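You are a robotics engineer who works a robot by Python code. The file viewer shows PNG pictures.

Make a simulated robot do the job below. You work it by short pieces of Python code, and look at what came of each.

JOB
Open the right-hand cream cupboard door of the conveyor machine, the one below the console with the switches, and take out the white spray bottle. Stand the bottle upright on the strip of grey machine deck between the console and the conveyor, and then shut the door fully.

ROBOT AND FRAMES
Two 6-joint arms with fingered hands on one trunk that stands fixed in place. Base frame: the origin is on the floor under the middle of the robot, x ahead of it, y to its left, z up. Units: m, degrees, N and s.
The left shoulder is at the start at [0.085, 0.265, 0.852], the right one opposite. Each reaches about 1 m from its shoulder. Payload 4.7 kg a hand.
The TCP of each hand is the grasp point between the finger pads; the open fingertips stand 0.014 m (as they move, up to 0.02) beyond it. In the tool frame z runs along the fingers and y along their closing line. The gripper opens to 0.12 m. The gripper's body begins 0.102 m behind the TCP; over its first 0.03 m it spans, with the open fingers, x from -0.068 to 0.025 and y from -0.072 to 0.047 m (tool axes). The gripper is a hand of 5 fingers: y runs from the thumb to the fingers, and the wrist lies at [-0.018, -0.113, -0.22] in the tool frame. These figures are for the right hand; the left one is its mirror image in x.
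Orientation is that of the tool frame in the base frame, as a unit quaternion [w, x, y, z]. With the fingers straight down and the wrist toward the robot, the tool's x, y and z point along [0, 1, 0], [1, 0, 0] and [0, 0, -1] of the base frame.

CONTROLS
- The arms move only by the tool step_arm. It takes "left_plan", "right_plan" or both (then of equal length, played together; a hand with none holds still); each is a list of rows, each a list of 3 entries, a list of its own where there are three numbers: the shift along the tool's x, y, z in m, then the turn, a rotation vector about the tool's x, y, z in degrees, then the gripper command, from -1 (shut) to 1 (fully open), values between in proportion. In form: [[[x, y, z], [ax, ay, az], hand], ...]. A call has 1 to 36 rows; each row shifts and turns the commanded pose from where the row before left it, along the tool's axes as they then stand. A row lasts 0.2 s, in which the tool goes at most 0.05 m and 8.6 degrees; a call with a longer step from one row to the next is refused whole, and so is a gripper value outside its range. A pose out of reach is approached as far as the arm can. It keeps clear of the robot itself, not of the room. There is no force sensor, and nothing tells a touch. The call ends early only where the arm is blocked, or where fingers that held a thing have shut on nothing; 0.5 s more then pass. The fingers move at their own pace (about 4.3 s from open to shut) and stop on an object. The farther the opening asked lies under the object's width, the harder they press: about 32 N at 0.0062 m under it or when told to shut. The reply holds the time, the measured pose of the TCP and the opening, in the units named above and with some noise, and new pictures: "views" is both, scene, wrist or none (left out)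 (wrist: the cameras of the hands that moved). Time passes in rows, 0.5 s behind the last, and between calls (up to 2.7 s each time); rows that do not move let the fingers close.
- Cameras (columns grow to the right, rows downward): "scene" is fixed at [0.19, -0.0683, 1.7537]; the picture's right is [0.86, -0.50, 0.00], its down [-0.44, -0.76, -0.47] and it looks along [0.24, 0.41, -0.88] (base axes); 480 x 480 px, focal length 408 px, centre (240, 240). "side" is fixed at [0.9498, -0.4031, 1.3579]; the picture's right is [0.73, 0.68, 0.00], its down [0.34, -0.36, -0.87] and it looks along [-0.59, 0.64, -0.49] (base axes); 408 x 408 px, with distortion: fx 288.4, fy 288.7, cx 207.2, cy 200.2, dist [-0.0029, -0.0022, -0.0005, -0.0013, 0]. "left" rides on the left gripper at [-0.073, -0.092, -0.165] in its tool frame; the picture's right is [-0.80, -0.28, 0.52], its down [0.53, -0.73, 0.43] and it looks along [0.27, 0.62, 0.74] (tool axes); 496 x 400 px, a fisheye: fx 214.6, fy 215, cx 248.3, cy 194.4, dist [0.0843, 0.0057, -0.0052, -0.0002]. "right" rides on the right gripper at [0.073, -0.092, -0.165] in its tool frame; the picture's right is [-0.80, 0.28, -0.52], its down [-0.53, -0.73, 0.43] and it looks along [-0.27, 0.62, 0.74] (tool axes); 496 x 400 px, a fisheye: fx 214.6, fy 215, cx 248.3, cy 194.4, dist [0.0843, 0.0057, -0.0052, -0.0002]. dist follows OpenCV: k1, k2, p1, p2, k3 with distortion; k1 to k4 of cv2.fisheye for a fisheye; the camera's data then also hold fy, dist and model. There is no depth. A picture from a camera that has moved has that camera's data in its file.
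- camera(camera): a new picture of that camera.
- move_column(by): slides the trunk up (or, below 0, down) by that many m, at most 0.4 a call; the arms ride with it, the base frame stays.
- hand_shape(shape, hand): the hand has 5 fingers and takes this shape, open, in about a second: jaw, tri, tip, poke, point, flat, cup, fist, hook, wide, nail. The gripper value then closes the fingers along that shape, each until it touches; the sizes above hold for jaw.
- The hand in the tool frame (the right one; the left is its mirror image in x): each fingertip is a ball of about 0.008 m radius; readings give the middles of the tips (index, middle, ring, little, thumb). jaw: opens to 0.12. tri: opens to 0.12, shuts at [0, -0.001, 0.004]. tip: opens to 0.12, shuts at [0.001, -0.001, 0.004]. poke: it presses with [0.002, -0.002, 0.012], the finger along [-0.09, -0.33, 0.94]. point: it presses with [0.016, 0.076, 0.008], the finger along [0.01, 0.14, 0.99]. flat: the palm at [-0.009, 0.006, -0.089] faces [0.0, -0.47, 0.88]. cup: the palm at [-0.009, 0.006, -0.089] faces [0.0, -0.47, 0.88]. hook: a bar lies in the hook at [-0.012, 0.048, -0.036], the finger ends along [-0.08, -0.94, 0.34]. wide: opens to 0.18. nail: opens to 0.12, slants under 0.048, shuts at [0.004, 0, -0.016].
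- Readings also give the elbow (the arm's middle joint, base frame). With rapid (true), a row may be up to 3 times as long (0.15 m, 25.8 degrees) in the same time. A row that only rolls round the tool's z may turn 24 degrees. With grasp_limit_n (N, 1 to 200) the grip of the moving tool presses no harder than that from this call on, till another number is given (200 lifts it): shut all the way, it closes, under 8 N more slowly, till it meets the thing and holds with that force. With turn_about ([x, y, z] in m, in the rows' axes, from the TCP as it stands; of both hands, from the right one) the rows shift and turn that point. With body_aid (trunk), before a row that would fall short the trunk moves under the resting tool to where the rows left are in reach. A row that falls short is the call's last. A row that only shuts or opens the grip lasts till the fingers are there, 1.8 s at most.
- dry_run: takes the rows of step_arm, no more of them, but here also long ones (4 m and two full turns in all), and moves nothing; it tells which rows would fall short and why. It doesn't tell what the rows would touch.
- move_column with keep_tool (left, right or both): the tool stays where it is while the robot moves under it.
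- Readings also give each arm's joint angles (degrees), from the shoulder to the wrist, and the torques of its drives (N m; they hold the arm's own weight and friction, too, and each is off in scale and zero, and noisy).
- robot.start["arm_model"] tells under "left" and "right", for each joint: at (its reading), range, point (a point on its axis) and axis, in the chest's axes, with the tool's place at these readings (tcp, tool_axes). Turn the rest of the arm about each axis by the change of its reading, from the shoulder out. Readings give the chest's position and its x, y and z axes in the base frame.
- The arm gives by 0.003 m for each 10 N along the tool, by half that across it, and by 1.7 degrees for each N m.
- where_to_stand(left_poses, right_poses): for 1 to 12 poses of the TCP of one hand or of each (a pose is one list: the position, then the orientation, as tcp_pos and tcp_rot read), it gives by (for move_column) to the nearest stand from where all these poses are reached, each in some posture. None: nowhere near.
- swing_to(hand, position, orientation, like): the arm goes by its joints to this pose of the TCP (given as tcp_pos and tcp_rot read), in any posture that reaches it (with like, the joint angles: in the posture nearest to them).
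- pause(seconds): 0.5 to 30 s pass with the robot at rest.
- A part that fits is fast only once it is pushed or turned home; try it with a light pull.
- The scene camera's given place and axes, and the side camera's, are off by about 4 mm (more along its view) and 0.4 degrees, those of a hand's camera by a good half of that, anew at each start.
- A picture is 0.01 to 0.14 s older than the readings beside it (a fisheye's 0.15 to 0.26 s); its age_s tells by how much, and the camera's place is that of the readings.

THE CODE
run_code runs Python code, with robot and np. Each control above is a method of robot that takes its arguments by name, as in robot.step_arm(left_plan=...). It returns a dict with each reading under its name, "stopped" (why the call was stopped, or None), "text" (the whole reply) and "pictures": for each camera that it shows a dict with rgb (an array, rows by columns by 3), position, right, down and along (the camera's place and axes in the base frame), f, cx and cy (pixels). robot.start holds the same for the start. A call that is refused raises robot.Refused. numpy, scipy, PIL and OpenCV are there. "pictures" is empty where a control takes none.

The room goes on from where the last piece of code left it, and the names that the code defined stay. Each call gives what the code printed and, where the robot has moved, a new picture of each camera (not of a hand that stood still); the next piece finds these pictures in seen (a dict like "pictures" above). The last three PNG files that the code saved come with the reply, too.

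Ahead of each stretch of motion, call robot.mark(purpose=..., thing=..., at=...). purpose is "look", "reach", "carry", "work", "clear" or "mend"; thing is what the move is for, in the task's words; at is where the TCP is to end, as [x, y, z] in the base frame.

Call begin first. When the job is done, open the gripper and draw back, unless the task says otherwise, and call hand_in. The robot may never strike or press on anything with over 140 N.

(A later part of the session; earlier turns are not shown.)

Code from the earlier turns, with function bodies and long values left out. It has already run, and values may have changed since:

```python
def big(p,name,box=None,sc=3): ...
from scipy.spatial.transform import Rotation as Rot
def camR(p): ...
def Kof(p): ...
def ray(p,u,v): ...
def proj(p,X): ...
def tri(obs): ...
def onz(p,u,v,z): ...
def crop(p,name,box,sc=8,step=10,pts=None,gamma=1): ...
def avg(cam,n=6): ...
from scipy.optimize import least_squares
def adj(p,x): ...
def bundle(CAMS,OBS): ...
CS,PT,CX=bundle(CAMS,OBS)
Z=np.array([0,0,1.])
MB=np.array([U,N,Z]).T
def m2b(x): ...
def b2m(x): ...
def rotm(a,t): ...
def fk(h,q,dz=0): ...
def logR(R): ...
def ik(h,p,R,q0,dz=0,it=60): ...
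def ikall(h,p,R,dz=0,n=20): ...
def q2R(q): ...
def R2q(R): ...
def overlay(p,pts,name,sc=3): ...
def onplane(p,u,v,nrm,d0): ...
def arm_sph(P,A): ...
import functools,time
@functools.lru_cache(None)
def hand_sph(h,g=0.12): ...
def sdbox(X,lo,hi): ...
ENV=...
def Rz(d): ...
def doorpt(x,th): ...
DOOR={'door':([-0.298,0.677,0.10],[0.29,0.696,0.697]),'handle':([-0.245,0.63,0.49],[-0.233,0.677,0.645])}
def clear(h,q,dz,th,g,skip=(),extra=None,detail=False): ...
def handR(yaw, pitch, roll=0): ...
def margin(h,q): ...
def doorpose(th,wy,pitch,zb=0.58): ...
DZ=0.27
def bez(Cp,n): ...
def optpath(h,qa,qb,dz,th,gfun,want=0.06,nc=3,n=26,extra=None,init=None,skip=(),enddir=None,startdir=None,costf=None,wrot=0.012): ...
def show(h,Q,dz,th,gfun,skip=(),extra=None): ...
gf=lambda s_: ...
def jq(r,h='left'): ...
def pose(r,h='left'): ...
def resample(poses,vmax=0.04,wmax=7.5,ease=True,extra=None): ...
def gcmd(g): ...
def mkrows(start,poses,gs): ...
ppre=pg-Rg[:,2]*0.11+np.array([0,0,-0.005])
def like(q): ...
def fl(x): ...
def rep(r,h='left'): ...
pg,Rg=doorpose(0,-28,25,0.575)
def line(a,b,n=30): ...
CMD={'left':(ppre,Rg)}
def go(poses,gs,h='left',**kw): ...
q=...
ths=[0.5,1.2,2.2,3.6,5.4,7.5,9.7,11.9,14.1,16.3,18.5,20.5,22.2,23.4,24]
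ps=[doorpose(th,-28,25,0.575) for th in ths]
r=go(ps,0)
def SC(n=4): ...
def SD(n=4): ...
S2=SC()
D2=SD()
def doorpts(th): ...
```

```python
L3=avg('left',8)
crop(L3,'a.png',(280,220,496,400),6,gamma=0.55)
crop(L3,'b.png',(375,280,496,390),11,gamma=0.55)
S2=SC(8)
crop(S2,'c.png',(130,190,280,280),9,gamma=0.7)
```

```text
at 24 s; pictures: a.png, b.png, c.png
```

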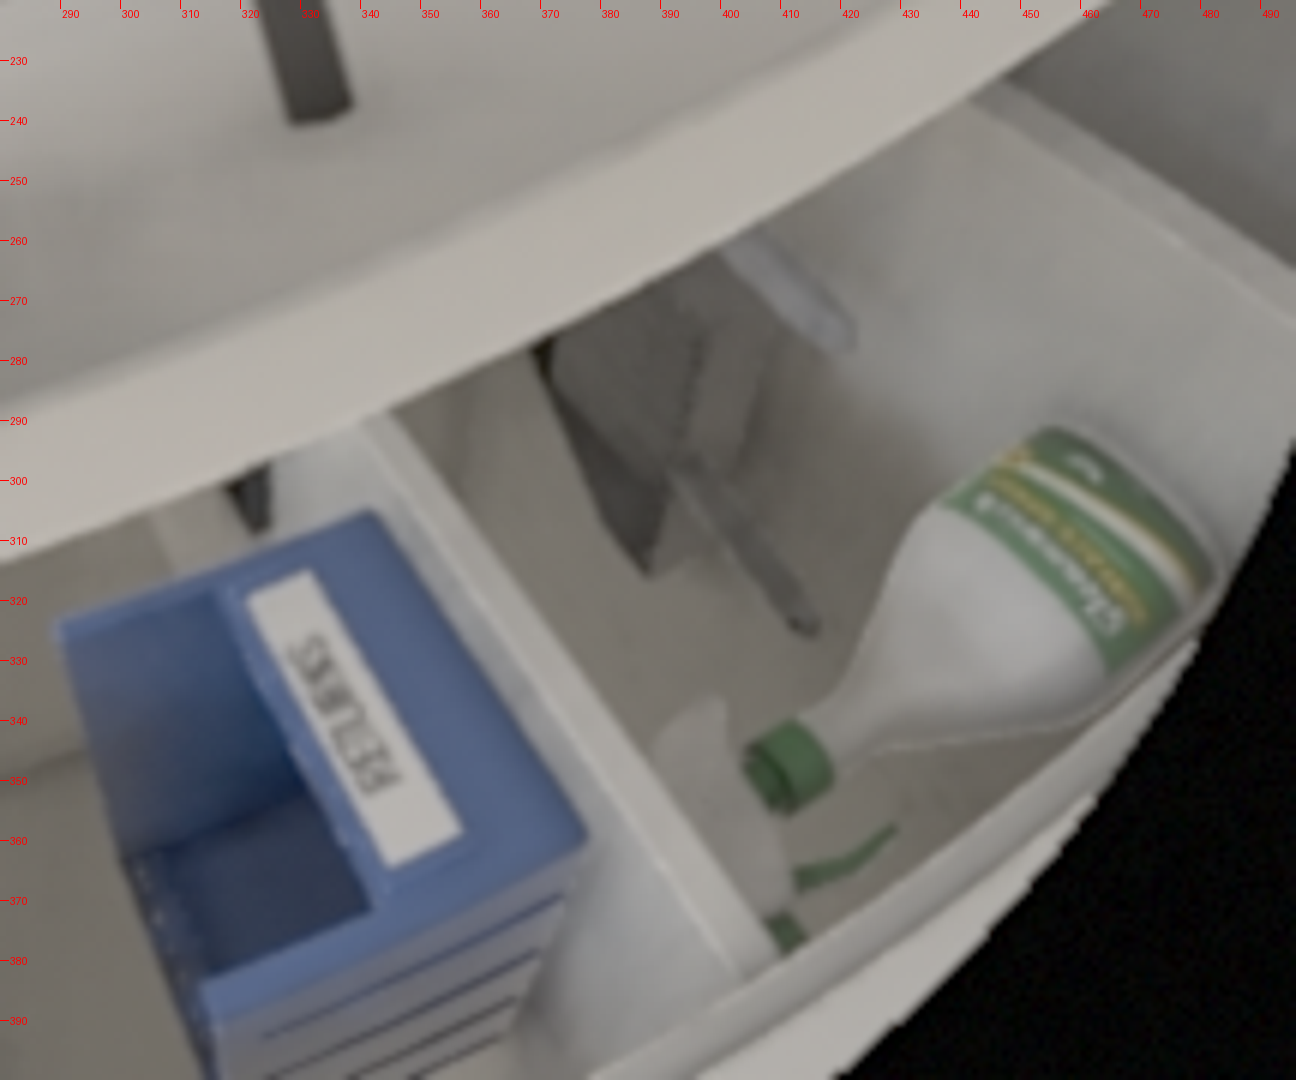

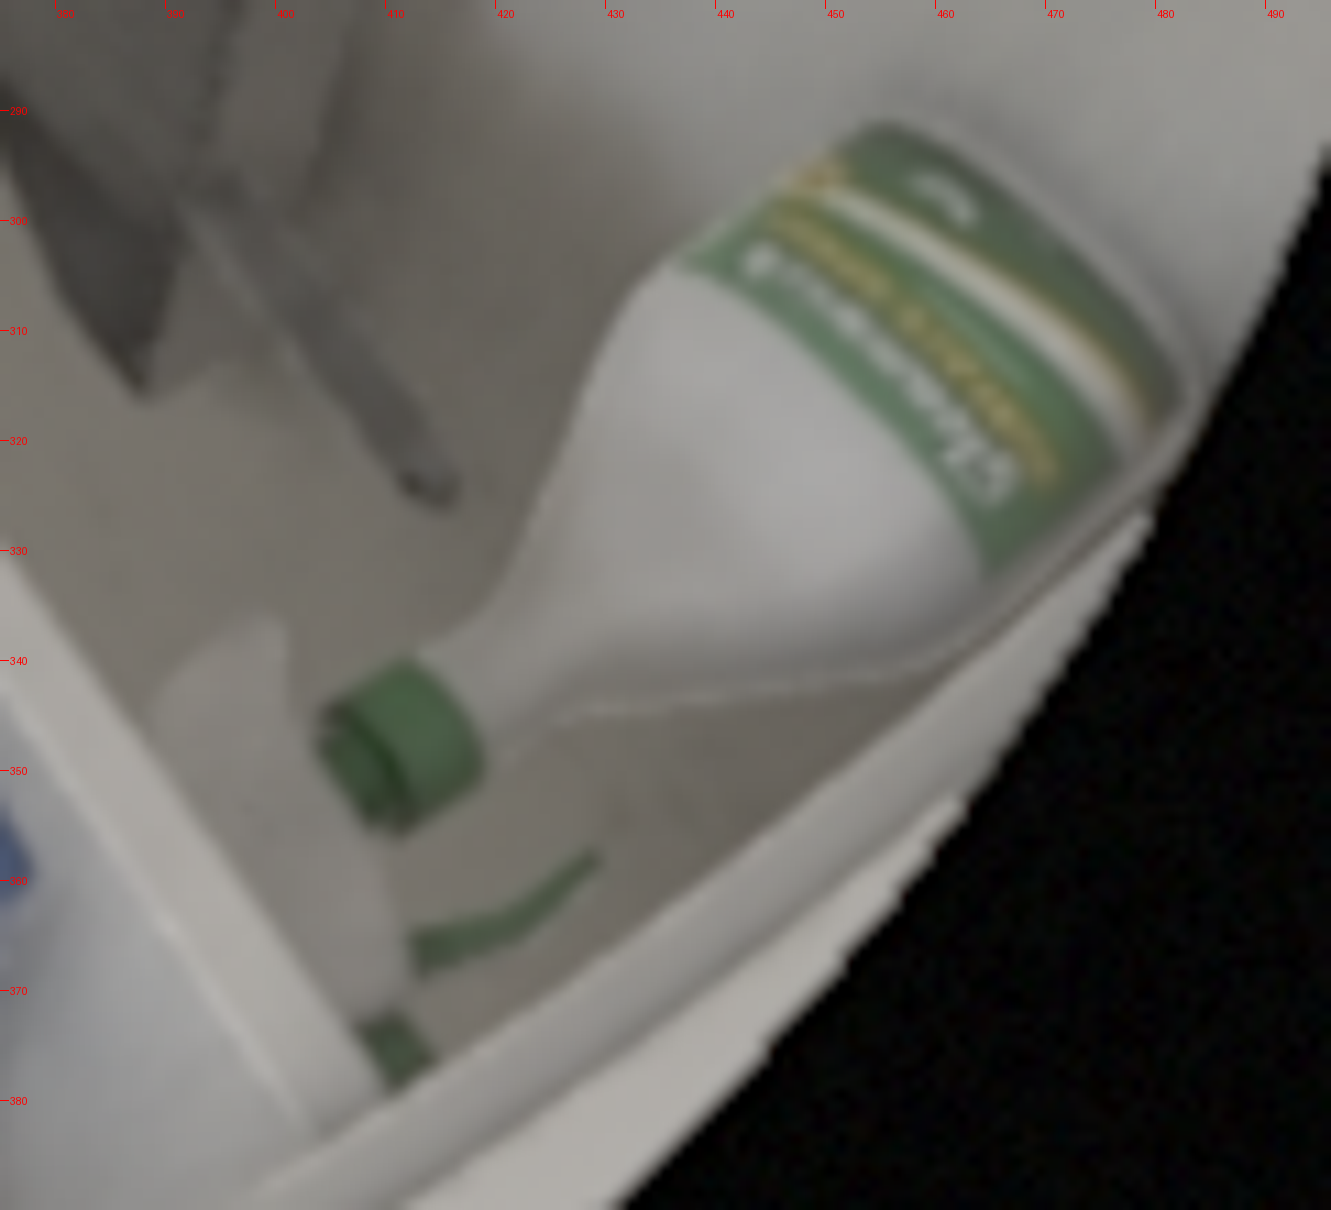

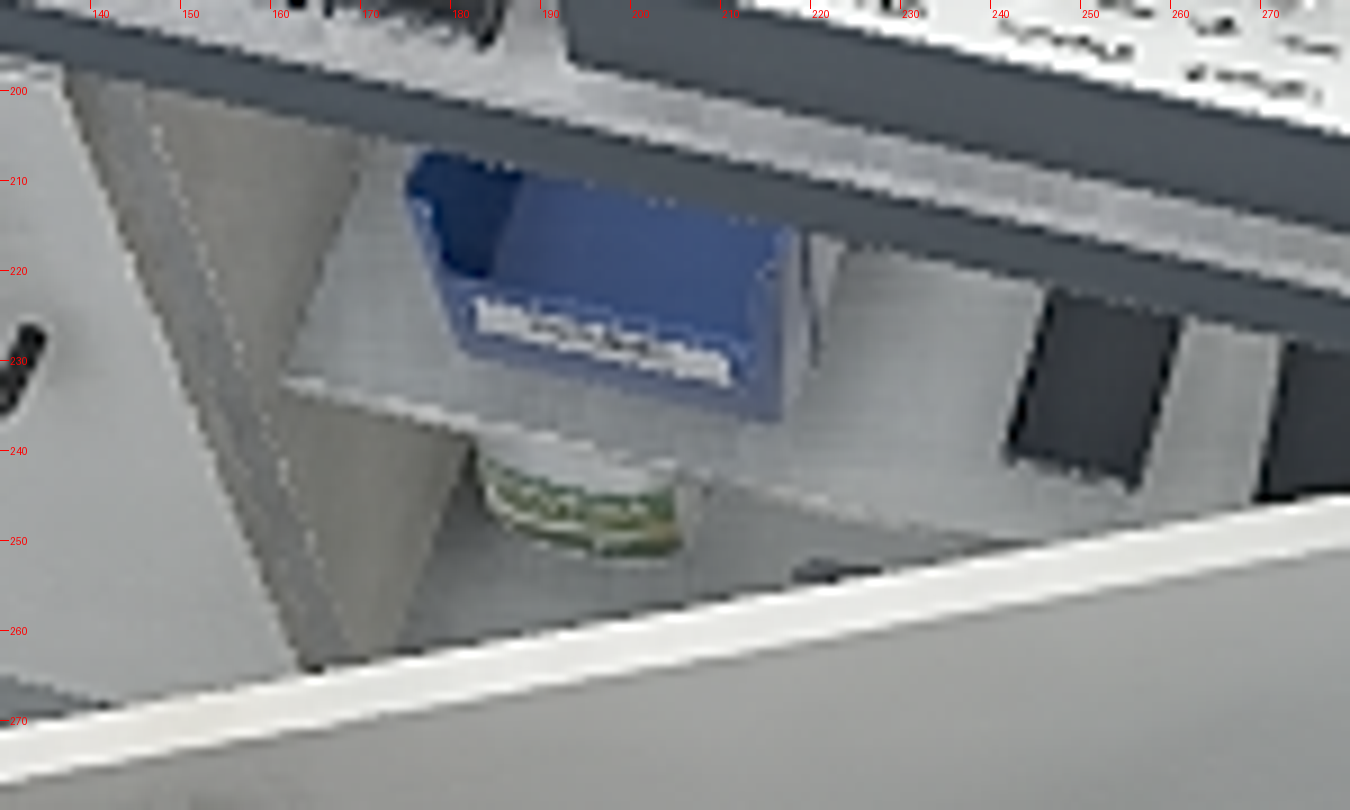

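```python
def tm(*obs):
    X,e=tri(list(obs));return b2m(X).round(4),e
def onm(p,u,v,ax,val): return b2m(onplane(p,u,v,MB[:,ax],val)).round(4)
print('cam',b2m(L3['position']))
print('bin BL',tm((S2,181,229),(L3,377.8,359)))
print('bin BR',tm((S2,216.5,236.7),(L3,342,305)))
print('label TR',tm((S2,205,244.5),(L3,436,304)))
print('label BR',tm((S2,205.5,251),(L3,455,291)))
print('label TL',tm((S2,184.5,242),(L3,464.7,332)))
print('label BL',tm((S2,187.5,248.5),(L3,482.5,316)))
print('brush',tm((S2,218.5,253.5),(L3,421.5,277)))
print('door tip top',tm((S2,125,277.8),(D2,205.3,197.7)),'bot',onm(S2,161.6,332.6,2,0.103),'hinge side top',tm((S2,326.2,242.2),(D2,288.8,277)))
print('handle foot',tm((S2,149,281.3),(D2,210.8,213.6),(L3,189,288)))
for z in(0.42,0.43,0.44,0.45): print('shelf',onm(S2,161.5,232,2,z),onm(S2,240,250,2,z),onm(L3,404,382,2,z),onm(L3,340,290,2,z))
print('post',[onm(S2,*uv,1,0.697) for uv in[(147.3,204.5),(165,251)]],[onm(L3,*uv,1,0.697) for uv in[(420,381),(450,355),(470,335)]],[onm(L3,*uv,1,0.717) for uv in[(420,372),(450,349)]])
for z in(0.10,0.11,0.12,0.13): print('floor',onm(L3,440,236,2,z),onm(L3,495,274,2,z),onm(L3,447,232.5,2,z),onm(L3,495,265,2,z),onm(S2,173,262,2,z),onm(S2,182,241,2,z),onm(S2,196,252.5,2,z),onm(L3,472,299,2,z))
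for n in(0.78,0.80,0.82): print('collar',onm(L3,412.5,347,1,n),'neck',onm(L3,422,341,1,n),'noz',onm(L3,410.5,375,1,n),'trig',onm(L3,429,357.5,1,n),'tail',onm(L3,399,336,1,n),'top',onm(L3,388.5,344,1,n),'sh',onm(L3,431,309,1,n),onm(L3,460,340,1,n))
```

```text
cam [-0.3309  0.3172  0.5738]
bin BL (array([-0.217 ,  0.7445,  0.4263]), [0.0007, 0.0007])
bin BR (array([-0.0798,  0.7457,  0.4266]), [0.0001, 0.0001])
label TR (array([-0.1627,  0.81  ,  0.2035]), [0.0021, 0.0021])
label BR (array([-0.166 ,  0.812 ,  0.1324]), [0.0008, 0.0008])
label TL (array([-0.2552,  0.8018,  0.2052]), [0.0069, 0.0069])
label BL (array([-0.2541,  0.81  ,  0.1295]), [0.008, 0.008])
brush (array([-0.0945,  0.7846,  0.1955]), [0.0011, 0.0011])
door tip top (array([-0.2377,  0.4247,  0.6948]), [0.0007, 0.0007]) bot [-0.2386  0.4257  0.103 ] hinge side top (array([0.2881, 0.6756, 0.6913]), [0.0002, 0.0002])
handle foot (array([-0.1882,  0.4496,  0.6374]), [0.0001, 0.0006, 0.0006])
shelf [-0.2845  0.7171  0.42  ] [0.0168 0.7175 0.42  ] [-0.2798  0.719   0.42  ] [-0.0585  0.7205  0.42  ]
shelf [-0.281   0.7124  0.43  ] [0.0181 0.7128 0.43  ] [-0.2831  0.6929  0.43  ] [-0.0762  0.6942  0.43  ]
shelf [-0.2775  0.7076  0.44  ] [0.0194 0.708  0.44  ] [-0.2864  0.6668  0.44  ] [-0.0939  0.668   0.44  ]
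shelf [-0.274   0.7029  0.45  ] [0.0206 0.7033 0.45  ] [-0.2897  0.6406  0.45  ] [-0.1116  0.6418  0.45  ]
post [array([-0.2854,  0.697 ,  0.6396]), array([-0.285 ,  0.697 ,  0.2986])] [array([-0.2946,  0.697 ,  0.4069]), array([-0.29 ,  0.697,  0.34 ]), array([-0.2863,  0.697 ,  0.2855])] [array([-0.2806,  0.717 ,  0.3892]), array([-0.2797,  0.717 ,  0.32  ])]
floor [-0.0576  0.72    0.1   ] [-0.2288  0.7201  0.1   ] [-0.0754  0.6976  0.1   ] [-0.2196  0.6996  0.1   ] [-0.2966  0.738   0.1   ] [-0.2909  0.8479  0.1   ] [-0.2116  0.8081  0.1   ] [-0.2073  0.8298  0.1   ]
floor [-0.0634  0.7115  0.11  ] [-0.231   0.7116  0.11  ] [-0.0808  0.6896  0.11  ] [-0.222   0.6915  0.11  ] [-0.2937  0.734   0.11  ] [-0.288   0.8433  0.11  ] [-0.2093  0.8038  0.11  ] [-0.2099  0.8189  0.11  ]
floor [-0.0691  0.703   0.12  ] [-0.2331  0.7031  0.12  ] [-0.0862  0.6815  0.12  ] [-0.2243  0.6835  0.12  ] [-0.2908  0.7301  0.12  ] [-0.2851  0.8387  0.12  ] [-0.2069  0.7994  0.12  ] [-0.2125  0.8081  0.12  ]
floor [-0.0749  0.6945  0.13  ] [-0.2353  0.6946  0.13  ] [-0.0916  0.6735  0.13  ] [-0.2267  0.6754  0.13  ] [-0.2879  0.7261  0.13  ] [-0.2822  0.8341  0.13  ] [-0.2045  0.795   0.13  ] [-0.2152  0.7973  0.13  ]
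collar [-0.2235  0.78    0.341 ] neck [-0.2242  0.78    0.3163] noz [-0.2675  0.78    0.3788] trig [-0.2597  0.78    0.3273] tail [-0.1889  0.78    0.3495] top [-0.1922  0.78    0.3785] sh [-0.1775  0.78    0.247 ] [-0.2705  0.78    0.2487]
collar [-0.2189  0.8     0.331 ] neck [-0.2196  0.8     0.3052] noz [-0.2647  0.8     0.3703] trig [-0.2566  0.8     0.3167] tail [-0.1827  0.8     0.3398] top [-0.1862  0.8     0.37  ] sh [-0.1709  0.8     0.2329] [-0.2679  0.8     0.2346]
collar [-0.2143  0.82    0.3209] neck [-0.2149  0.82    0.294 ] noz [-0.262   0.82    0.3619] trig [-0.2536  0.82    0.306 ] tail [-0.1766  0.82    0.3301] top [-0.1802  0.82    0.3616] sh [-0.1642  0.82    0.2188] [-0.2653  0.82    0.2206]
at 24 s; pictures: none, as the robot has not moved
```

```python
ENV['floor']=([-0.89,0.695,0],[0.3,1.55,0.122])
ENV['divider']=([-0.31,0.695,0.1],[-0.284,1.55,0.7])
ENV['shelf']=([-0.29,0.713,0.403],[0.28,1.3,0.427])
ENV['bin']=([-0.225,0.738,0.425],[-0.072,1.0,0.56])
# hinge fit
def f(x):
    H=np.array([x[0],x[1],0]);g=lambda p:(H+Rz(x[2])@(np.array(p)-H))[:2]
    return np.r_[g([-0.2965,0.677,0])-[-0.238,0.425],g([-0.239,0.677,0])-[-0.1882,0.4496],g([0.289,0.677,0])-[0.2881,0.6756]]
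o=least_squares(f,[0.289,0.68,25]);print(o.x,o.fun)
HG=np.array([0.289,0.679,0])
NECK=np.array([-0.213,0.826,0.292])
out=[]
t0=time.time()
for roll,yaws,pits in((0,(10,0,-10,-20,-30,-40),(0,10,20,30)),(180,(0,10,20,30,45),(0,10,20))):
  for yaw in yaws:
    for pitch in pits:
      R=handR(yaw,pitch,roll)
      for dz in(-0.25,-0.15,-0.075,0,0.075,0.15):
        sd=[-15,30,90,130,55,-15] if roll==0 else [-25,45,90,40,20,-60]
        Qs=[];q=np.array(sd,float);okk=True
        for dn,du in((0,0),(-0.07,0),(-0.14,0),(-0.21,0)):
            q,ok=ik('left',m2b(NECK+[du,dn,0.005]),R,q,dz);okk&=ok;Qs.append(q)
        if not okk: continue
        cs={th:[clear('left',q,dz,th,0.05,detail=True) for q in Qs] for th in(30,35,40)}
        cd=[round(float(min(min(c['door'],c['handle']) for c in cs[th])),3) for th in cs]
        ce=min((round(float(v),3),k) for c in cs[40] for k,v in c.items() if k not in('door','handle'))
        if max(cd)>0.02 and ce[0]>0.0: print(roll,yaw,pitch,dz,Qs[0].round(),Qs[-1].round(),cd,ce)
print(time.time()-t0)
```

```text
[ 0.291   0.6769 25.4358] [-0.0016 -0.0003  0.0005 -0.0002  0.0011  0.0005]
180 10 0 -0.25 [ -35.   67.  112.  113.   37. -138.] [ -54.   48.  136.  101.   39. -151.] [0.01, 0.031, 0.007] (0.015, 'divider')
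180 10 0 -0.15 [ -28.   50.   99.   89.   27. -126.] [ -48.   33.  120.   76.   29. -133.] [0.01, 0.035, 0.006] (0.015, 'divider')
180 10 0 -0.075 [ -23.   42.   86.   62.   26. -106.] [ -43.   27.  107.   53.   29. -114.] [0.01, 0.034, 0.014] (0.015, 'divider')
180 10 0 0 [-18.  36.  70.  40.  32. -88.] [-38.  22.  92.  36.  35. -99.] [0.01, 0.033, 0.028] (0.015, 'divider')
180 10 0 0.075 [ -9.  31.  47.  25.  45. -76.] [-31.  19.  74.  26.  44. -90.] [0.01, 0.015, 0.024] (0.015, 'divider')
180 10 10 -0.25 [ -39.   75.  115.  127.   37. -136.] [ -57.   57.  140.  116.   44. -152.] [0.014, 0.027, 0.007] (0.011, 'divider')
180 10 10 -0.15 [ -30.   56.  104.  112.   23. -138.] [ -50.   39.  126.  102.   27. -147.] [0.014, 0.033, 0.006] (0.011, 'divider')
180 10 10 -0.075 [ -25.   46.   92.   85.   18. -119.] [ -45.   31.  113.   77.   22. -128.] [0.012, 0.034, 0.017] (0.011, 'divider')
180 10 10 0 [-20.  39.  78.  51.  20. -90.] [ -40.   25.   99.   49.   23. -104.] [0.011, 0.038, 0.037] (0.011, 'divider')
180 10 10 0.075 [-13.  33.  59.  28.  30. -72.] [-34.  21.  83.  31.  31. -88.] [0.011, 0.037, 0.044] (0.011, 'divider')
180 10 10 0.15 [  1.  29.  24.  14.  50. -61.] [-26.  18.  63.  22.  42. -79.] [-0.034, -0.006, 0.034] (0.011, 'divider')
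180 20 0 0 [ -16.   32.   74.   63.   31. -112.] [ -37.   18.   95.   53.   35. -117.] [-0.019, -0.008, 0.023] (0.029, 'divider')
180 20 10 0 [ -19.   36.   81.   84.   23. -125.] [ -39.   20.  102.   72.   26. -129.] [-0.021, -0.001, 0.031] (0.018, 'shelf')
180 20 10 0.075 [-13.  31.  63.  54.  27. -98.] [ -33.   17.   86.   51.   31. -108.] [-0.022, -0.004, 0.036] (0.018, 'shelf')
180 20 10 0.15 [ -2.  27.  34.  32.  41. -77.] [-26.  15.  66.  37.  40. -94.] [-0.022, -0.01, 0.023] (0.018, 'shelf')
180 30 10 0 [ -16.   33.   83.  104.   31. -146.] [ -36.   16.  104.   87.   32. -146.] [-0.029, -0.028, 0.021] (0.017, 'shelf')
3.0883607864379883
at 24 s; pictures: none, as the robot has not moved
```

```python
for yaw in(-5,-15,-25,-35):
    for pitch in(5,15,25):
      R=handR(yaw,pitch,0)
      for dz in(-0.2,-0.1,0,0.1):
        Qs=[];q=np.array([-15,30,90,130,55,-15],float);okk=True
        for dn,du in((0,0),(-0.07,0),(-0.14,0),(-0.21,0)):
            q,ok=ik('left',m2b(NECK+[du,dn,0.005]),R,q,dz);okk&=ok;Qs.append(q)
        if not okk: continue
        cs={th:[clear('left',q,dz,th,0.05,detail=True) for q in Qs] for th in(30,35,40,43)}
        cd=[round(float(min(min(c['door'],c['handle']) for c in cs[th])),3) for th in cs]
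        ce=min((round(float(v),3),k) for c in cs[40] for k,v in c.items() if k not in('door','handle'))
        if max(cd)>0.0: print(0,yaw,pitch,dz,Qs[0].round(),Qs[-1].round(),cd,ce)
print()
for yaw in(10,14,18,22):
  for pitch in(8,):
    for dz in(0.03,0.075,0.11):
        R=handR(yaw,pitch,180);Qs=[];q=np.array([-25,45,90,40,20,-60.]);okk=True
        for dn in(0,-0.07,-0.14,-0.21):
            q,ok=ik('left',m2b(NECK+[0,dn,0.005]),R,q,dz);okk&=ok;Qs.append(q)
        cs={th:[clear('left',q,dz,th,0.05,detail=True) for q in Qs] for th in(36,38,40,42)}
        cd=[round(float(min(min(c['door'],c['handle']) for c in cs[th])),3) for th in cs]
        ce=min((round(float(v),3),k) for c in cs[40] for k,v in c.items() if k not in('door','handle'))
        print(180,yaw,pitch,dz,okk,Qs[0].round(),Qs[-1].round(),cd,ce)
poly=np.array([[0.298*np.cos(a),0.298*np.sin(a)] for a in np.radians(np.arange(0,361,30))])
PP=np.vstack([np.linspace(a,b,20) for a,b in zip(poly[:-1],poly[1:])]);PP=np.c_[PP,np.full(len(PP),0.2)]
for th in range(36,48): print(th,round(float(sdbox((PP-HG)@Rz(th)+HG,*DOOR['door']).min()),3),end='; ')
```

```text
0 -5 25 0 [ -8.  29.  85. 136.  72.  -9.] [-29.  10. 107. 119.  72. -11.] [-0.043, -0.05, -0.027, 0.003] (0.001, 'shelf')
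0 -15 5 0 [-10.  26.  72. 107.  57.  25.] [-30.  10.  93.  91.  60.  24.] [-0.046, -0.051, -0.013, 0.003] (-0.005, 'divider')
0 -15 5 0.1 [ 2. 22. 38. 87. 56. 52.] [-21.   9.  67.  80.  62.  44.] [-0.046, -0.05, -0.024, 0.005] (-0.005, 'divider')
0 -15 15 0 [-12.  28.  81. 122.  58.   7.] [-32.  11. 101. 105.  58.   7.] [-0.043, -0.051, -0.011, 0.011] (-0.007, 'divider')
0 -15 15 0.1 [ -4.  23.  54. 104.  51.  29.] [-25.   9.  78.  93.  57.  26.] [-0.044, -0.05, -0.013, 0.016] (-0.007, 'divider')
0 -15 25 0 [-13.  31.  87. 136.  61.  -9.] [-33.  13. 108. 119.  61. -11.] [-0.046, -0.047, -0.005, 0.016] (-0.008, 'divider')
0 -15 25 0.1 [ -6.  25.  64. 121.  51.   7.] [-27.  10.  87. 108.  55.   6.] [-0.048, -0.046, -0.007, 0.02] (-0.008, 'divider')
0 -25 5 -0.2 [-23.  46. 109. 134.  64.   4.] [-43.  24. 131. 115.  60.  -1.] [-0.022, -0.032, 0.004, -0.024] (-0.011, 'divider')
0 -25 5 -0.1 [-19.  36.  93. 119.  54.  14.] [-39.  17. 113. 101.  52.  13.] [-0.027, -0.032, 0.003, -0.002] (-0.011, 'divider')
0 -25 5 0 [-13.  29.  72. 100.  48.  32.] [-33.  13.  93.  86.  51.  32.] [-0.029, -0.033, 0.012, 0.014] (-0.011, 'divider')
0 -25 5 0.1 [-1. 24. 38. 75. 50. 62.] [-24.  11.  67.  72.  55.  52.] [-0.039, -0.035, -0.011, 0.015] (-0.011, 'divider')
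0 -25 15 -0.2 [-24.  51. 114. 148.  69.  -6.] [-43.  28. 137. 128.  67. -15.] [-0.025, -0.033, 0.003, -0.024] (-0.014, 'divider')
0 -25 15 -0.1 [-20.  39.  99. 135.  56.  -2.] [-40.  19. 120. 116.  55.  -5.] [-0.025, -0.032, 0.003, -0.002] (-0.014, 'divider')
0 -25 15 0 [-15.  31.  81. 118.  47.  11.] [-35.  14. 101. 102.  48.  12.] [-0.027, -0.03, 0.02, 0.023] (-0.014, 'divider')
0 -25 15 0.1 [-7. 25. 54. 94. 42. 36.] [-28.  12.  78.  85.  48.  32.] [-0.036, -0.031, 0.012, 0.033] (-0.014, 'divider')
0 -25 25 -0.1 [-20.  43. 104. 149.  62. -16.] [-40.  23. 126. 131.  61. -21.] [-0.033, -0.029, 0.002, -0.002] (-0.017, 'divider')
0 -25 25 0 [-16.  34.  87. 136.  50.  -8.] [-36.  16. 108. 119.  51.  -9.] [-0.032, -0.028, 0.022, 0.028] (-0.017, 'divider')
0 -25 25 0.1 [ -9.  28.  64. 116.  40.  10.] [-30.  13.  86. 103.  45.  10.] [-0.035, -0.026, 0.022, 0.046] (-0.017, 'divider')
0 -35 5 -0.2 [-27.  51. 107. 131.  53.  13.] [-47.  31. 129. 113.  52.   8.] [-0.013, 0.003, 0.005, -0.023] (-0.016, 'divider')
0 -35 5 -0.1 [-22.  39.  91. 114.  43.  23.] [-42.  22. 111.  96.  44.  22.] [-0.015, 0.001, 0.006, -0.002] (-0.016, 'divider')
0 -35 5 0 [-15.  32.  70.  89.  39.  44.] [-35.  17.  91.  77.  44.  42.] [-0.018, -0.002, 0.019, 0.023] (-0.016, 'divider')
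0 -35 5 0.1 [-2. 26. 33. 59. 47. 76.] [-26.  14.  65.  61.  51.  62.] [-0.021, -0.019, -0.001, 0.026] (-0.016, 'divider')
0 -35 15 -0.2 [-29.  57. 112. 147.  57.   1.] [-48.  36. 135. 128.  58.  -7.] [-0.015, 0.004, 0.006, -0.023] (-0.02, 'divider')
0 -35 15 -0.1 [-24.  43.  98. 132.  45.   3.] [-44.  25. 118. 115.  45.   2.] [-0.017, 0.003, 0.007, -0.002] (-0.02, 'divider')
0 -35 15 0 [-18.  34.  79. 111.  36.  19.] [-38.  19.  99.  96.  40.  20.] [-0.02, 0.0, 0.028, 0.032] (-0.02, 'divider')
0 -35 15 0.1 [-8. 28. 51. 79. 35. 51.] [-30.  15.  76.  75.  41.  43.] [-0.023, -0.003, 0.025, 0.044] (-0.02, 'divider')
0 -35 25 -0.2 [-29.  63. 116. 161.  61.  -9.] [-48.  42. 140. 142.  67. -18.] [-0.024, -0.0, 0.005, -0.023] (-0.023, 'divider')
0 -35 25 -0.1 [-24.  47. 103. 149.  50. -13.] [-44.  29. 124. 132.  51. -16.] [-0.025, 0.0, 0.006, -0.002] (-0.023, 'divider')
0 -35 25 0 [-19.  37.  85. 134.  38.  -5.] [-39.  21. 106. 117.  41.  -4.] [-0.027, 0.002, 0.033, 0.039] (-0.023, 'divider')
0 -35 25 0.1 [-11.  30.  62. 106.  30.  20.] [-32.  16.  85.  95.  36.  17.] [-0.03, 0.0, 0.042, 0.058] (-0.023, 'divider')

180 10 8 0.03 True [-17.  36.  69.  38.  26. -82.] [-38.  22.  92.  38.  28. -95.] [0.038, 0.037, 0.039, 0.046] (0.012, 'divider')
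180 10 8 0.075 True [-12.  33.  57.  28.  33. -73.] [-34.  20.  82.  30.  33. -88.] [0.034, 0.035, 0.04, 0.05] (0.012, 'divider')
180 10 8 0.11 True [ -7.  31.  44.  21.  40. -68.] [-30.  19.  72.  25.  38. -84.] [0.02, 0.025, 0.035, 0.05] (0.012, 'divider')
180 14 8 0.03 True [-17.  35.  71.  50.  25. -94.] [ -37.   21.   93.   47.   28. -104.] [0.028, 0.036, 0.037, 0.043] (0.022, 'divider')
180 14 8 0.075 True [-12.  32.  59.  37.  31. -82.] [-33.  19.  83.  37.  33. -96.] [0.028, 0.033, 0.038, 0.047] (0.022, 'divider')
180 14 8 0.11 True [ -8.  30.  47.  29.  37. -75.] [-30.  18.  74.  32.  37. -91.] [0.02, 0.023, 0.033, 0.046] (0.022, 'divider')
180 18 8 0.03 True [ -16.   33.   73.   62.   25. -106.] [ -37.   19.   94.   55.   28. -113.] [0.012, 0.031, 0.034, 0.04] (0.022, 'shelf')
180 18 8 0.075 True [-12.  31.  61.  47.  30. -92.] [ -33.   17.   84.   45.   33. -103.] [0.012, 0.03, 0.035, 0.044] (0.022, 'shelf')
180 18 8 0.11 True [ -8.  29.  49.  37.  35. -83.] [-30.  16.  75.  39.  37. -97.] [0.011, 0.021, 0.029, 0.042] (0.022, 'shelf')
180 22 8 0.03 True [ -16.   32.   74.   73.   26. -117.] [ -36.   17.   95.   62.   30. -122.] [-0.002, 0.018, 0.031, 0.036] (0.022, 'shelf')
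180 22 8 0.075 True [ -12.   29.   62.   56.   30. -102.] [ -32.   16.   85.   52.   33. -111.] [-0.003, 0.017, 0.031, 0.039] (0.022, 'shelf')
180 22 8 0.11 True [ -8.  28.  51.  46.  35. -91.] [ -29.   15.   76.   45.   37. -104.] [-0.004, 0.016, 0.025, 0.038] (0.022, 'shelf')
36 0.082; 37 0.072; 38 0.062; 39 0.053; 40 0.043; 41 0.034; 42 0.025; 43 0.016; 44 0.008; 45 -0.001; 46 -0.008; 47 -0.009;
at 24 s; pictures: none, as the robot has not moved
```

```python
HG=np.array([0.290,0.679,0])
DOOR['door']=([-0.297,0.677,0.10],[0.29,0.696,0.697])
p,R=pose(r);print('bar in tool now',R.T@(m2b(doorpt([-0.239,0.636,0.575],25.35))-p), b2m(doorpose(24,-28,25,0.575)[0]),b2m(CMD['left'][0]))
TH=40.5
qh,ok=ik('left',*doorpose(39.3,-29,25,0.575),[-60,5,116,-69,38,-11],DZ);print(qh,ok,clear('left',qh,DZ,TH,0.04,('handle',),detail=True)['door'])
ph,Rh=doorpose(39.3,-29,25,0.575)
for d in(0.02,0.04,0.06,0.08):
    for up in(0,-0.42):
        q,ok=ik('left',ph-Rh[:,2]*d+np.array([0,0,up*d]),Rh,qh,DZ);c=clear('left',q,DZ,TH,0.04,detail=True);print(d,up,q.round(),ok,{k:round(float(c[k]),3) for k in('trunk','column','door','handle')})
qa,ok=ik('left',ph-Rh[:,2]*0.045+np.array([0,0,-0.019]),Rh,qh,DZ)
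RB=handR(14,8,180)
qb,ok=ik('left',m2b([-0.20,0.60,0.50]),RB,[-33,19,83,37,33,-96],DZ);print(qb,ok)
Cp,c=optpath('left',qa,qb,DZ,TH,lambda s_:0.04,want=0.04,init=[[-62,10,105,-50,35,-30],[-60,25,100,-10,30,-50],[-45,30,90,20,33,-80]])
print(c);show('left',bez(Cp,21),DZ,TH,lambda s_:0.04)
```

```text
bar in tool now [-0.0041  0.0062 -0.0202] [-0.1711  0.4334  0.5704] [-0.1683  0.4344  0.5704]
[-60.3438   6.9853 115.143  -66.9965  38.1856 -11.572 ] True -0.010694939401730932
0.02 0 [-63.   6. 116. -66.  40. -14.] True {'trunk': 0.035, 'column': 0.07, 'door': -0.004, 'handle': 0.001}
0.02 -0.42 [-62.   6. 114. -65.  40. -15.] True {'trunk': 0.035, 'column': 0.07, 'door': -0.004, 'handle': 0.001}
0.04 0 [-66.   6. 117. -64.  41. -16.] True {'trunk': 0.034, 'column': 0.065, 'door': 0.002, 'handle': 0.004}
0.04 -0.42 [-64.   6. 114. -63.  42. -18.] True {'trunk': 0.033, 'column': 0.066, 'door': 0.002, 'handle': 0.004}
0.06 0 [-66.   5. 117. -63.  43. -18.] False {'trunk': 0.033, 'column': 0.062, 'door': 0.007, 'handle': 0.01}
0.06 -0.42 [-66.   5. 112. -61.  43. -21.] True {'trunk': 0.031, 'column': 0.06, 'door': 0.008, 'handle': 0.015}
0.08 0 [-66.   5. 118. -61.  44. -20.] False {'trunk': 0.031, 'column': 0.059, 'door': 0.013, 'handle': 0.008}
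0.08 -0.42 [-66.   4. 111. -59.  45. -24.] False {'trunk': 0.03, 'column': 0.057, 'door': 0.014, 'handle': 0.022}
[-34.8718  16.7387  86.2251  37.4889  31.225  -98.2939] True
0.2184177633373797
[-64.   5. 113. -62.  42. -19.] [-0.107  0.284  0.57 ] z [ 0.44  0.79 -0.42] (0.004, 'door')
[-62.   6. 102. -55.  51. -28.] [-0.121  0.255  0.53 ] z [ 0.51  0.75 -0.42] (0.017, 'door')
[-60.   8.  93. -48.  57. -34.] [-0.142  0.242  0.51 ] z [ 0.53  0.75 -0.4 ] (0.028, 'door')
[-59.   9.  88. -42.  60. -39.] [-0.165  0.24   0.499] z [ 0.52  0.76 -0.39] (0.042, 'door')
[-59.  10.  84. -37.  62. -43.] [-0.189  0.245  0.494] z [ 0.49  0.79 -0.37] (0.043, 'door')
[-59.  11.  82. -33.  62. -46.] [-0.21   0.256  0.492] z [ 0.44  0.82 -0.37] (0.04, 'door')
[-59.  13.  81. -28.  61. -48.] [-0.228  0.27   0.493] z [ 0.4   0.84 -0.36] (0.042, 'door')
[-59.  14.  82. -24.  59. -50.] [-0.242  0.287  0.494] z [ 0.35  0.87 -0.35] (0.042, 'door')
[-59.  14.  82. -20.  57. -51.] [-0.253  0.307  0.497] z [ 0.29  0.89 -0.34] (0.04, 'door')
[-58.  15.  83. -16.  54. -53.] [-0.259  0.328  0.499] z [ 0.24  0.91 -0.33] (0.041, 'door')
[-57.  15.  85. -12.  51. -56.] [-0.262  0.351  0.501] z [ 0.19  0.93 -0.31] (0.042, 'door')
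[-56.  16.  86.  -8.  49. -58.] [-0.262  0.375  0.503] z [ 0.14  0.95 -0.29] (0.043, 'door')
[-55.  16.  86.  -4.  46. -62.] [-0.26   0.4    0.504] z [ 0.08  0.96 -0.27] (0.053, 'door')
[-53.  16.  87.   1.  43. -65.] [-0.254  0.426  0.504] z [ 0.03  0.97 -0.24] (0.063, 'trunk')
[-50.  15.  87.   6.  41. -69.] [-0.248  0.452  0.503] z [-0.01  0.98 -0.22] (0.064, 'trunk')
[-48.  15.  87.  11.  39. -74.] [-0.239  0.478  0.502] z [-0.06  0.98 -0.2 ] (0.064, 'trunk')
[-45.  15.  87.  16.  37. -79.] [-0.23   0.504  0.501] z [-0.11  0.98 -0.17] (0.066, 'trunk')
[-42.  15.  87.  21.  36. -84.] [-0.221  0.53   0.499] z [-0.15  0.98 -0.16] (0.067, 'trunk')
[-39.  15.  86.  27.  34. -89.] [-0.212  0.555  0.498] z [-0.19  0.97 -0.14] (0.064, 'door')
[-37.  16.  86.  32.  33. -94.] [-0.205  0.578  0.498] z [-0.22  0.97 -0.14] (0.052, 'door')
[-35.  17.  86.  37.  31. -98.] [-0.2  0.6  0.5] z [-0.24  0.96 -0.14] (0.051, 'door')
at 24 s; pictures: none, as the robot has not moved
```

```python
ths=np.array([24.7,26,27.8,29.8,31.8,33.7,35.4,36.8,37.9,38.7,39.2])
ps=[]
for th in ths:
    p,R=doorpose(th,-28-(th-24)/15.2*0.5,25,0.575);ps.append((p+m2b([0.003,0.001,0]),R))
d=robot.dry_run(left_plan=mkrows(CMD['left'],ps,0));print(d['text'])
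assert d['text'].startswith('every row')
r=go(ps,0);print(r['left_fingertips'])
S3=SC(8);D3=SD();L4=avg('left',8)
crop(S3,'a.png',(130,190,340,380),6,pts=doorpts(40),gamma=0.7);crop(D3,'b.png',(130,160,320,400),5,pts=doorpts(40));crop(L4,'c.png',(100,140,496,400),3.5,pts=doorpts(40),gamma=0.6)
```

```text
every row is in reach
left fingertips at the last pose, as now bent (base frame): [[0.17, 0.281, 0.562], [0.174, 0.287, 0.581], [0.177, 0.293, 0.6], [0.176, 0.286, 0.623], [0.167, 0.286, 0.572]]
t 26.3 stopped None M [-0.083   0.3227  0.5713] z [ 0.429  0.799 -0.421] open 0.0002 q [-60.3   6.2 115.9 -68.3  37.4 -10.7] tq [-17.76   3.87   8.     0.95   1.27   0.14] chest [0.0032, 0.002, 1.1156]
left joints allow a turn about the tool's z of: [50.0, -80.0]
err M [0.002  0.0016 0.0009] [0.3 0.1 0.2]
[[-0.0071, 0.0081, 0.0054], [0.0138, 0.0014, 0.0014], [0.0322, -0.0032, -0.0019], [0.0512, 0.0047, -0.0142], [0.0005, 0.0004, -0.0009]]
at 26 s; pictures: scene, left, side, a.png, b.png, c.png
```

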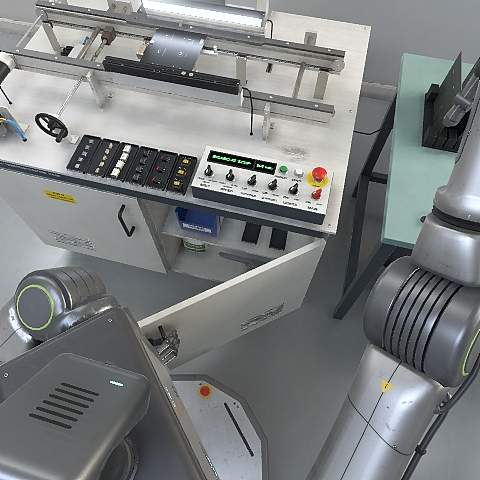

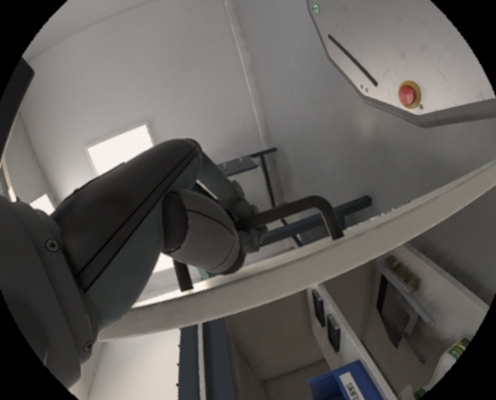

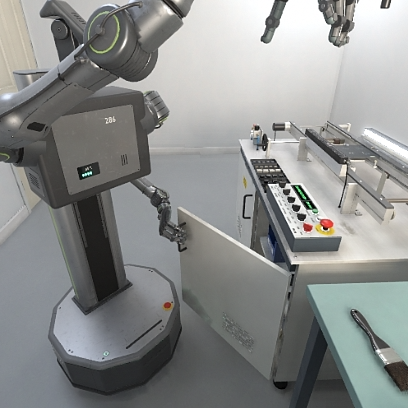

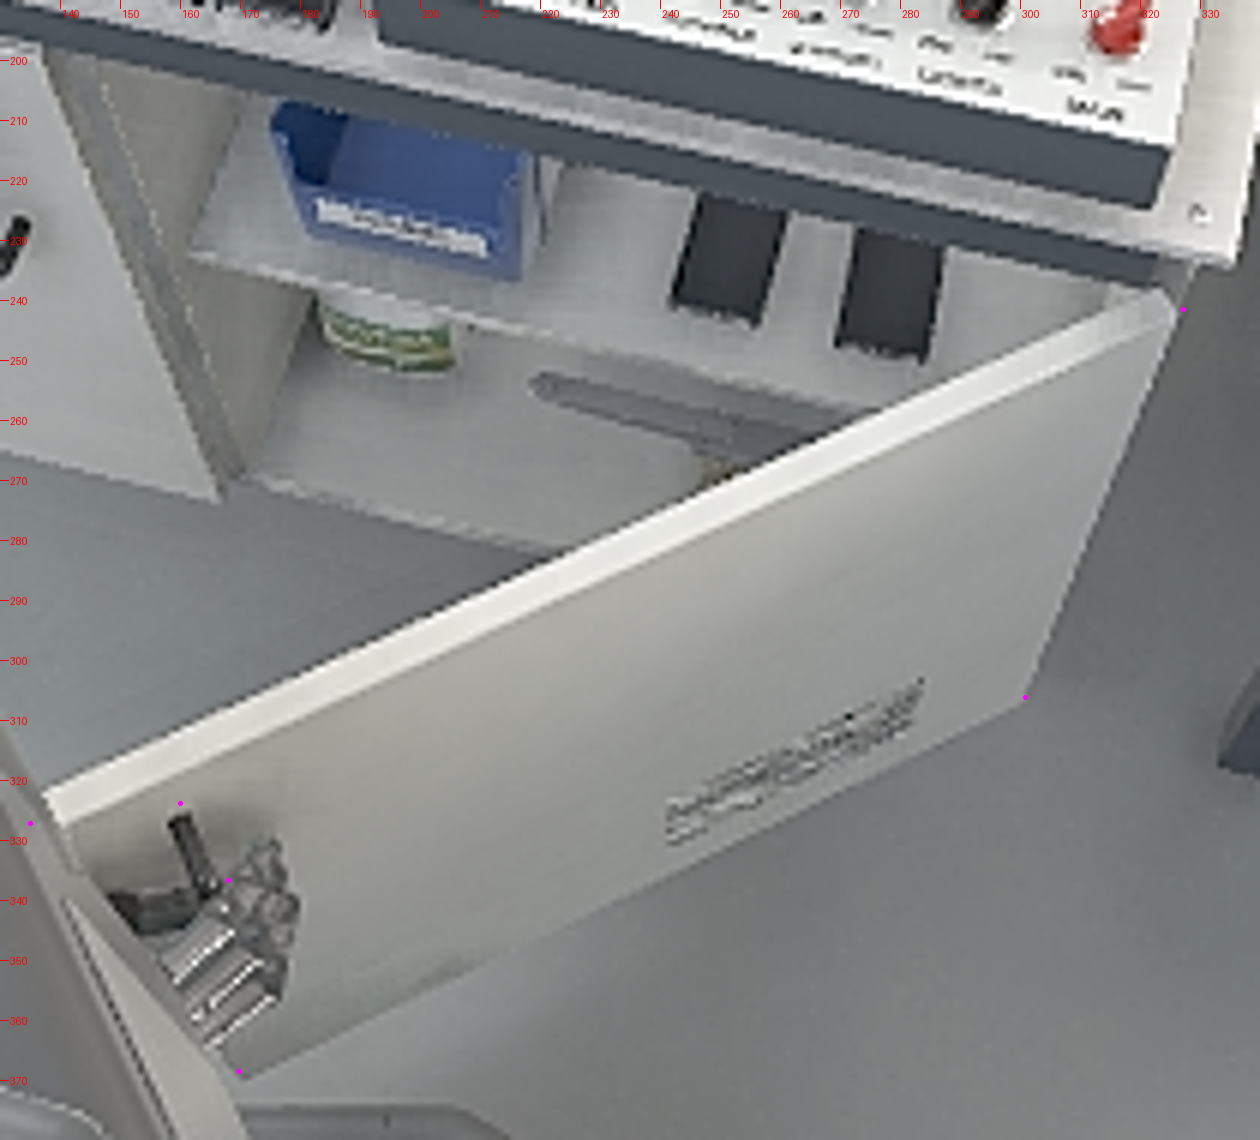

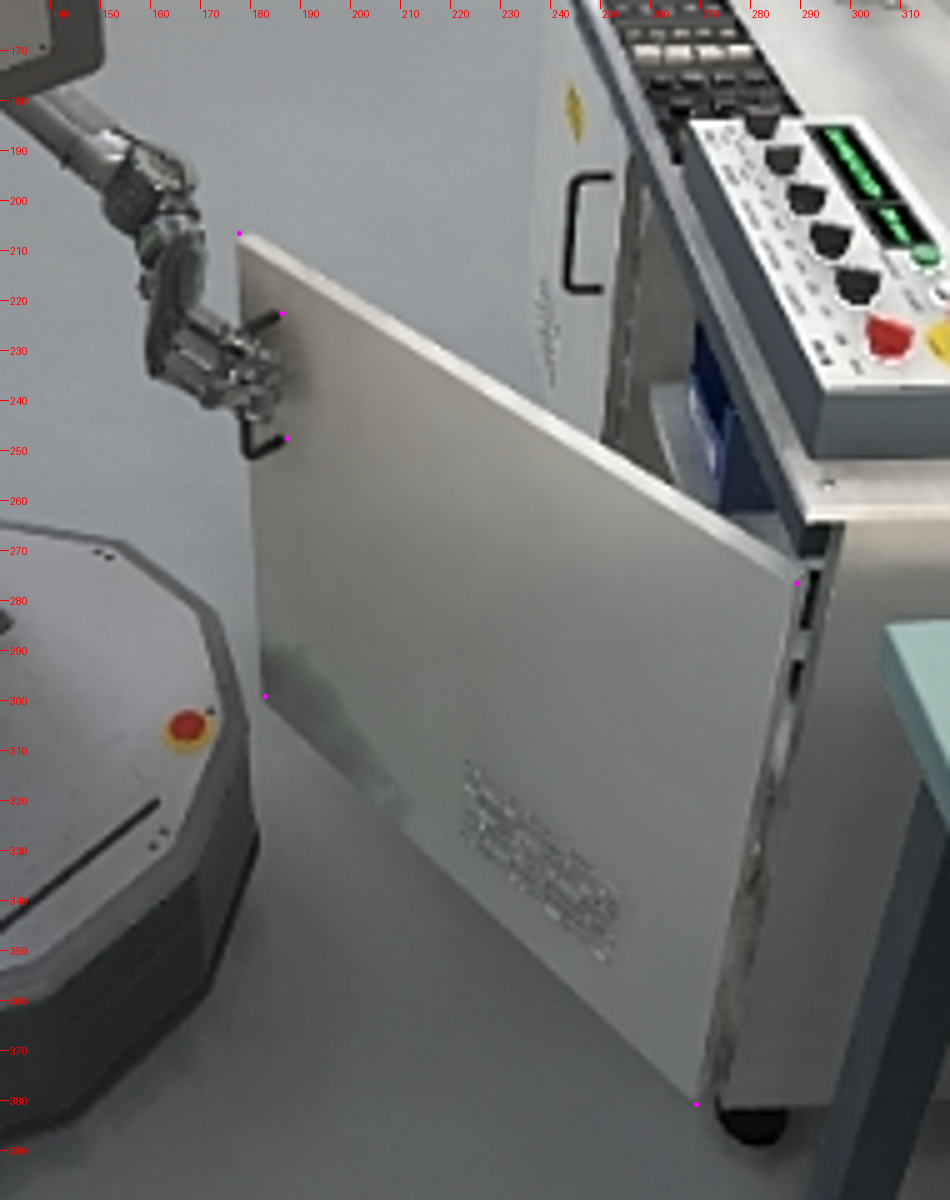

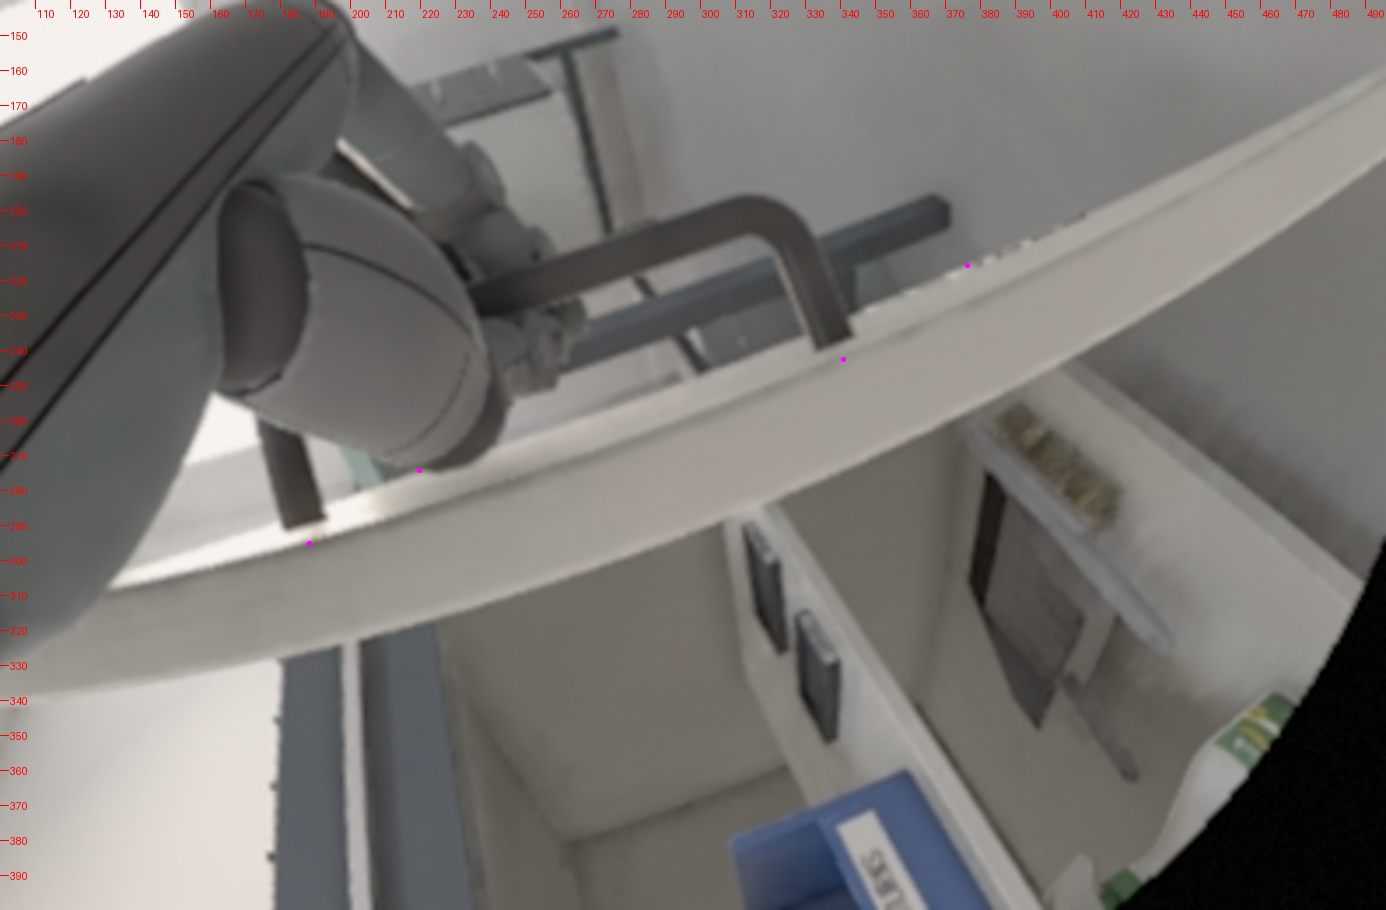

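```python
print('foot',tm((S3,160,325.8),(D3,186,222.6),(L4,187,290.5)),tm((D3,187,247.7),(L4,339,238.5)),'tip',onm(S3,170.7,369.6,2,0.103))
TH=40.3;print(doorpt([-0.239,0.677,0.638],TH),doorpt([-0.297,0.677,0.103],TH))
print('collar',tm((L3,412.5,347),(L4,420.5,393.5)),'tail',tm((L3,399,336),(L4,410.5,384)),'labelTR',tm((S2,205,244.5),(L3,436,304),(L4,446.5,349.5)))
qn=jq(r);pc,Rc=CMD['left'];tf,Rf,_,_=fk('left',qn,DZ);print('fk err',tf-pose(r)[0])
hz=Rc[:,2]*[1,1,0];hz/=np.linalg.norm(hz)
pa=pc+Rc[:,1]*0.007-hz*0.042-Z*0.012
qa,ok=ik('left',pa,Rc,qn,DZ);print(qa,ok)
RB=handR(13,6,180)
PB=m2b([-0.185,0.61,0.50])
qb,ok=ik('left',PB,RB,[-33,19,83,37,33,-96],DZ);print(qb,ok)
sd_=-hz-Z*0.8;sd_/=np.linalg.norm(sd_)
Cp,c=optpath('left',qa,qb,DZ,TH,lambda s_:0.036,want=0.04,init=Cp[1:-1],startdir=sd_)
print(c);show('left',bez(Cp,16),DZ,TH,lambda s_:0.036)
dense=[fk('left',q,DZ)[:2] for q in bez(Cp,200)]
ps,fr=resample(dense,vmax=0.032,wmax=6)
rel=[(pc,Rc),(pc+Rc[:,1]*0.004-hz*0.004,Rc),(pc+Rc[:,1]*0.005-hz*0.012-Z*0.001,Rc),(pc+Rc[:,1]*0.006-hz*0.026-Z*0.005,Rc),(pa,Rc)]
ps=rel+ps;gs=[0.022]+[0.036]*(len(ps)-1);print(len(ps))
print(robot.dry_run(left_plan=mkrows(CMD['left'],ps,gs))['text'])
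```

```text
foot (array([-0.1124,  0.3337,  0.6383]), [0.0014, 0.002, 0.0008]) (array([-0.1122,  0.3344,  0.4979]), [0.0008, 0.0008]) tip [-0.1551  0.2966  0.103 ]
[-0.1122  0.3353  0.638 ] [-0.1564  0.2978  0.103 ]
collar (array([-0.2097,  0.8371,  0.3138]), [0.0016, 0.0016]) tail (array([-0.1774,  0.8178,  0.3306]), [0.0005, 0.0005]) labelTR (array([-0.1623,  0.8107,  0.2015]), [0.0014, 0.003, 0.0017])
fk err [-0.0007 -0.0001  0.0014]
[-63.4615   3.5223 111.4688 -63.3096  42.3952 -19.8574] True
[-32.8599  16.3525  84.4464  35.1261  32.4369 -98.0086] True
0.13531856753598512
[-63.   4. 111. -63.  42. -20.] [-0.099  0.281  0.558] z [ 0.43  0.8  -0.42] (0.013, 'handle')
[-62.   6.  99. -53.  53. -30.] [-0.124  0.244  0.525] z [ 0.52  0.74 -0.42] (0.03, 'door')
[-61.   9.  91. -44.  60. -37.] [-0.157  0.234  0.512] z [ 0.53  0.75 -0.39] (0.041, 'trunk')
[-60.  11.  86. -37.  63. -42.] [-0.19   0.242  0.508] z [ 0.5   0.78 -0.37] (0.047, 'door')
[-60.  12.  83. -31.  63. -45.] [-0.217  0.259  0.506] z [ 0.45  0.82 -0.35] (0.043, 'door')
[-59.  14.  82. -25.  62. -49.] [-0.238  0.283  0.506] z [ 0.38  0.86 -0.34] (0.043, 'door')
[-59.  15.  82. -20.  59. -51.] [-0.252  0.311  0.506] z [ 0.31  0.89 -0.32] (0.04, 'door')
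[-57.  16.  83. -14.  56. -54.] [-0.259  0.341  0.506] z [ 0.24  0.92 -0.3 ] (0.042, 'door')
[-56.  16.  84.  -9.  52. -58.] [-0.26   0.373  0.506] z [ 0.17  0.95 -0.27] (0.041, 'door')
[-53.  16.  85.  -4.  48. -62.] [-0.256  0.407  0.505] z [ 0.11  0.96 -0.24] (0.053, 'door')
[-51.  16.  86.   2.  45. -66.] [-0.247  0.441  0.504] z [ 0.04  0.98 -0.21] (0.065, 'trunk')
[-47.  16.  86.   8.  42. -72.] [-0.236  0.475  0.503] z [-0.02  0.98 -0.18] (0.066, 'trunk')
[-44.  16.  86.  14.  40. -78.] [-0.222  0.51   0.502] z [-0.08  0.99 -0.14] (0.067, 'trunk')
[-40.  15.  85.  21.  37. -85.] [-0.209  0.545  0.501] z [-0.13  0.98 -0.12] (0.07, 'trunk')
[-36.  16.  85.  28.  35. -91.] [-0.196  0.578  0.5  ] z [-0.18  0.98 -0.1 ] (0.05, 'door')
[-33.  16.  84.  35.  32. -98.] [-0.185  0.61   0.5  ] z [-0.22  0.97 -0.1 ] (0.045, 'door')
24
every row is in reach
left fingertips at the last pose, as now bent (base frame): [[0.309, 0.562, 0.493], [0.304, 0.564, 0.513], [0.299, 0.565, 0.532], [0.299, 0.553, 0.552], [0.301, 0.561, 0.501]]
at 26 s; pictures: scene, side
```

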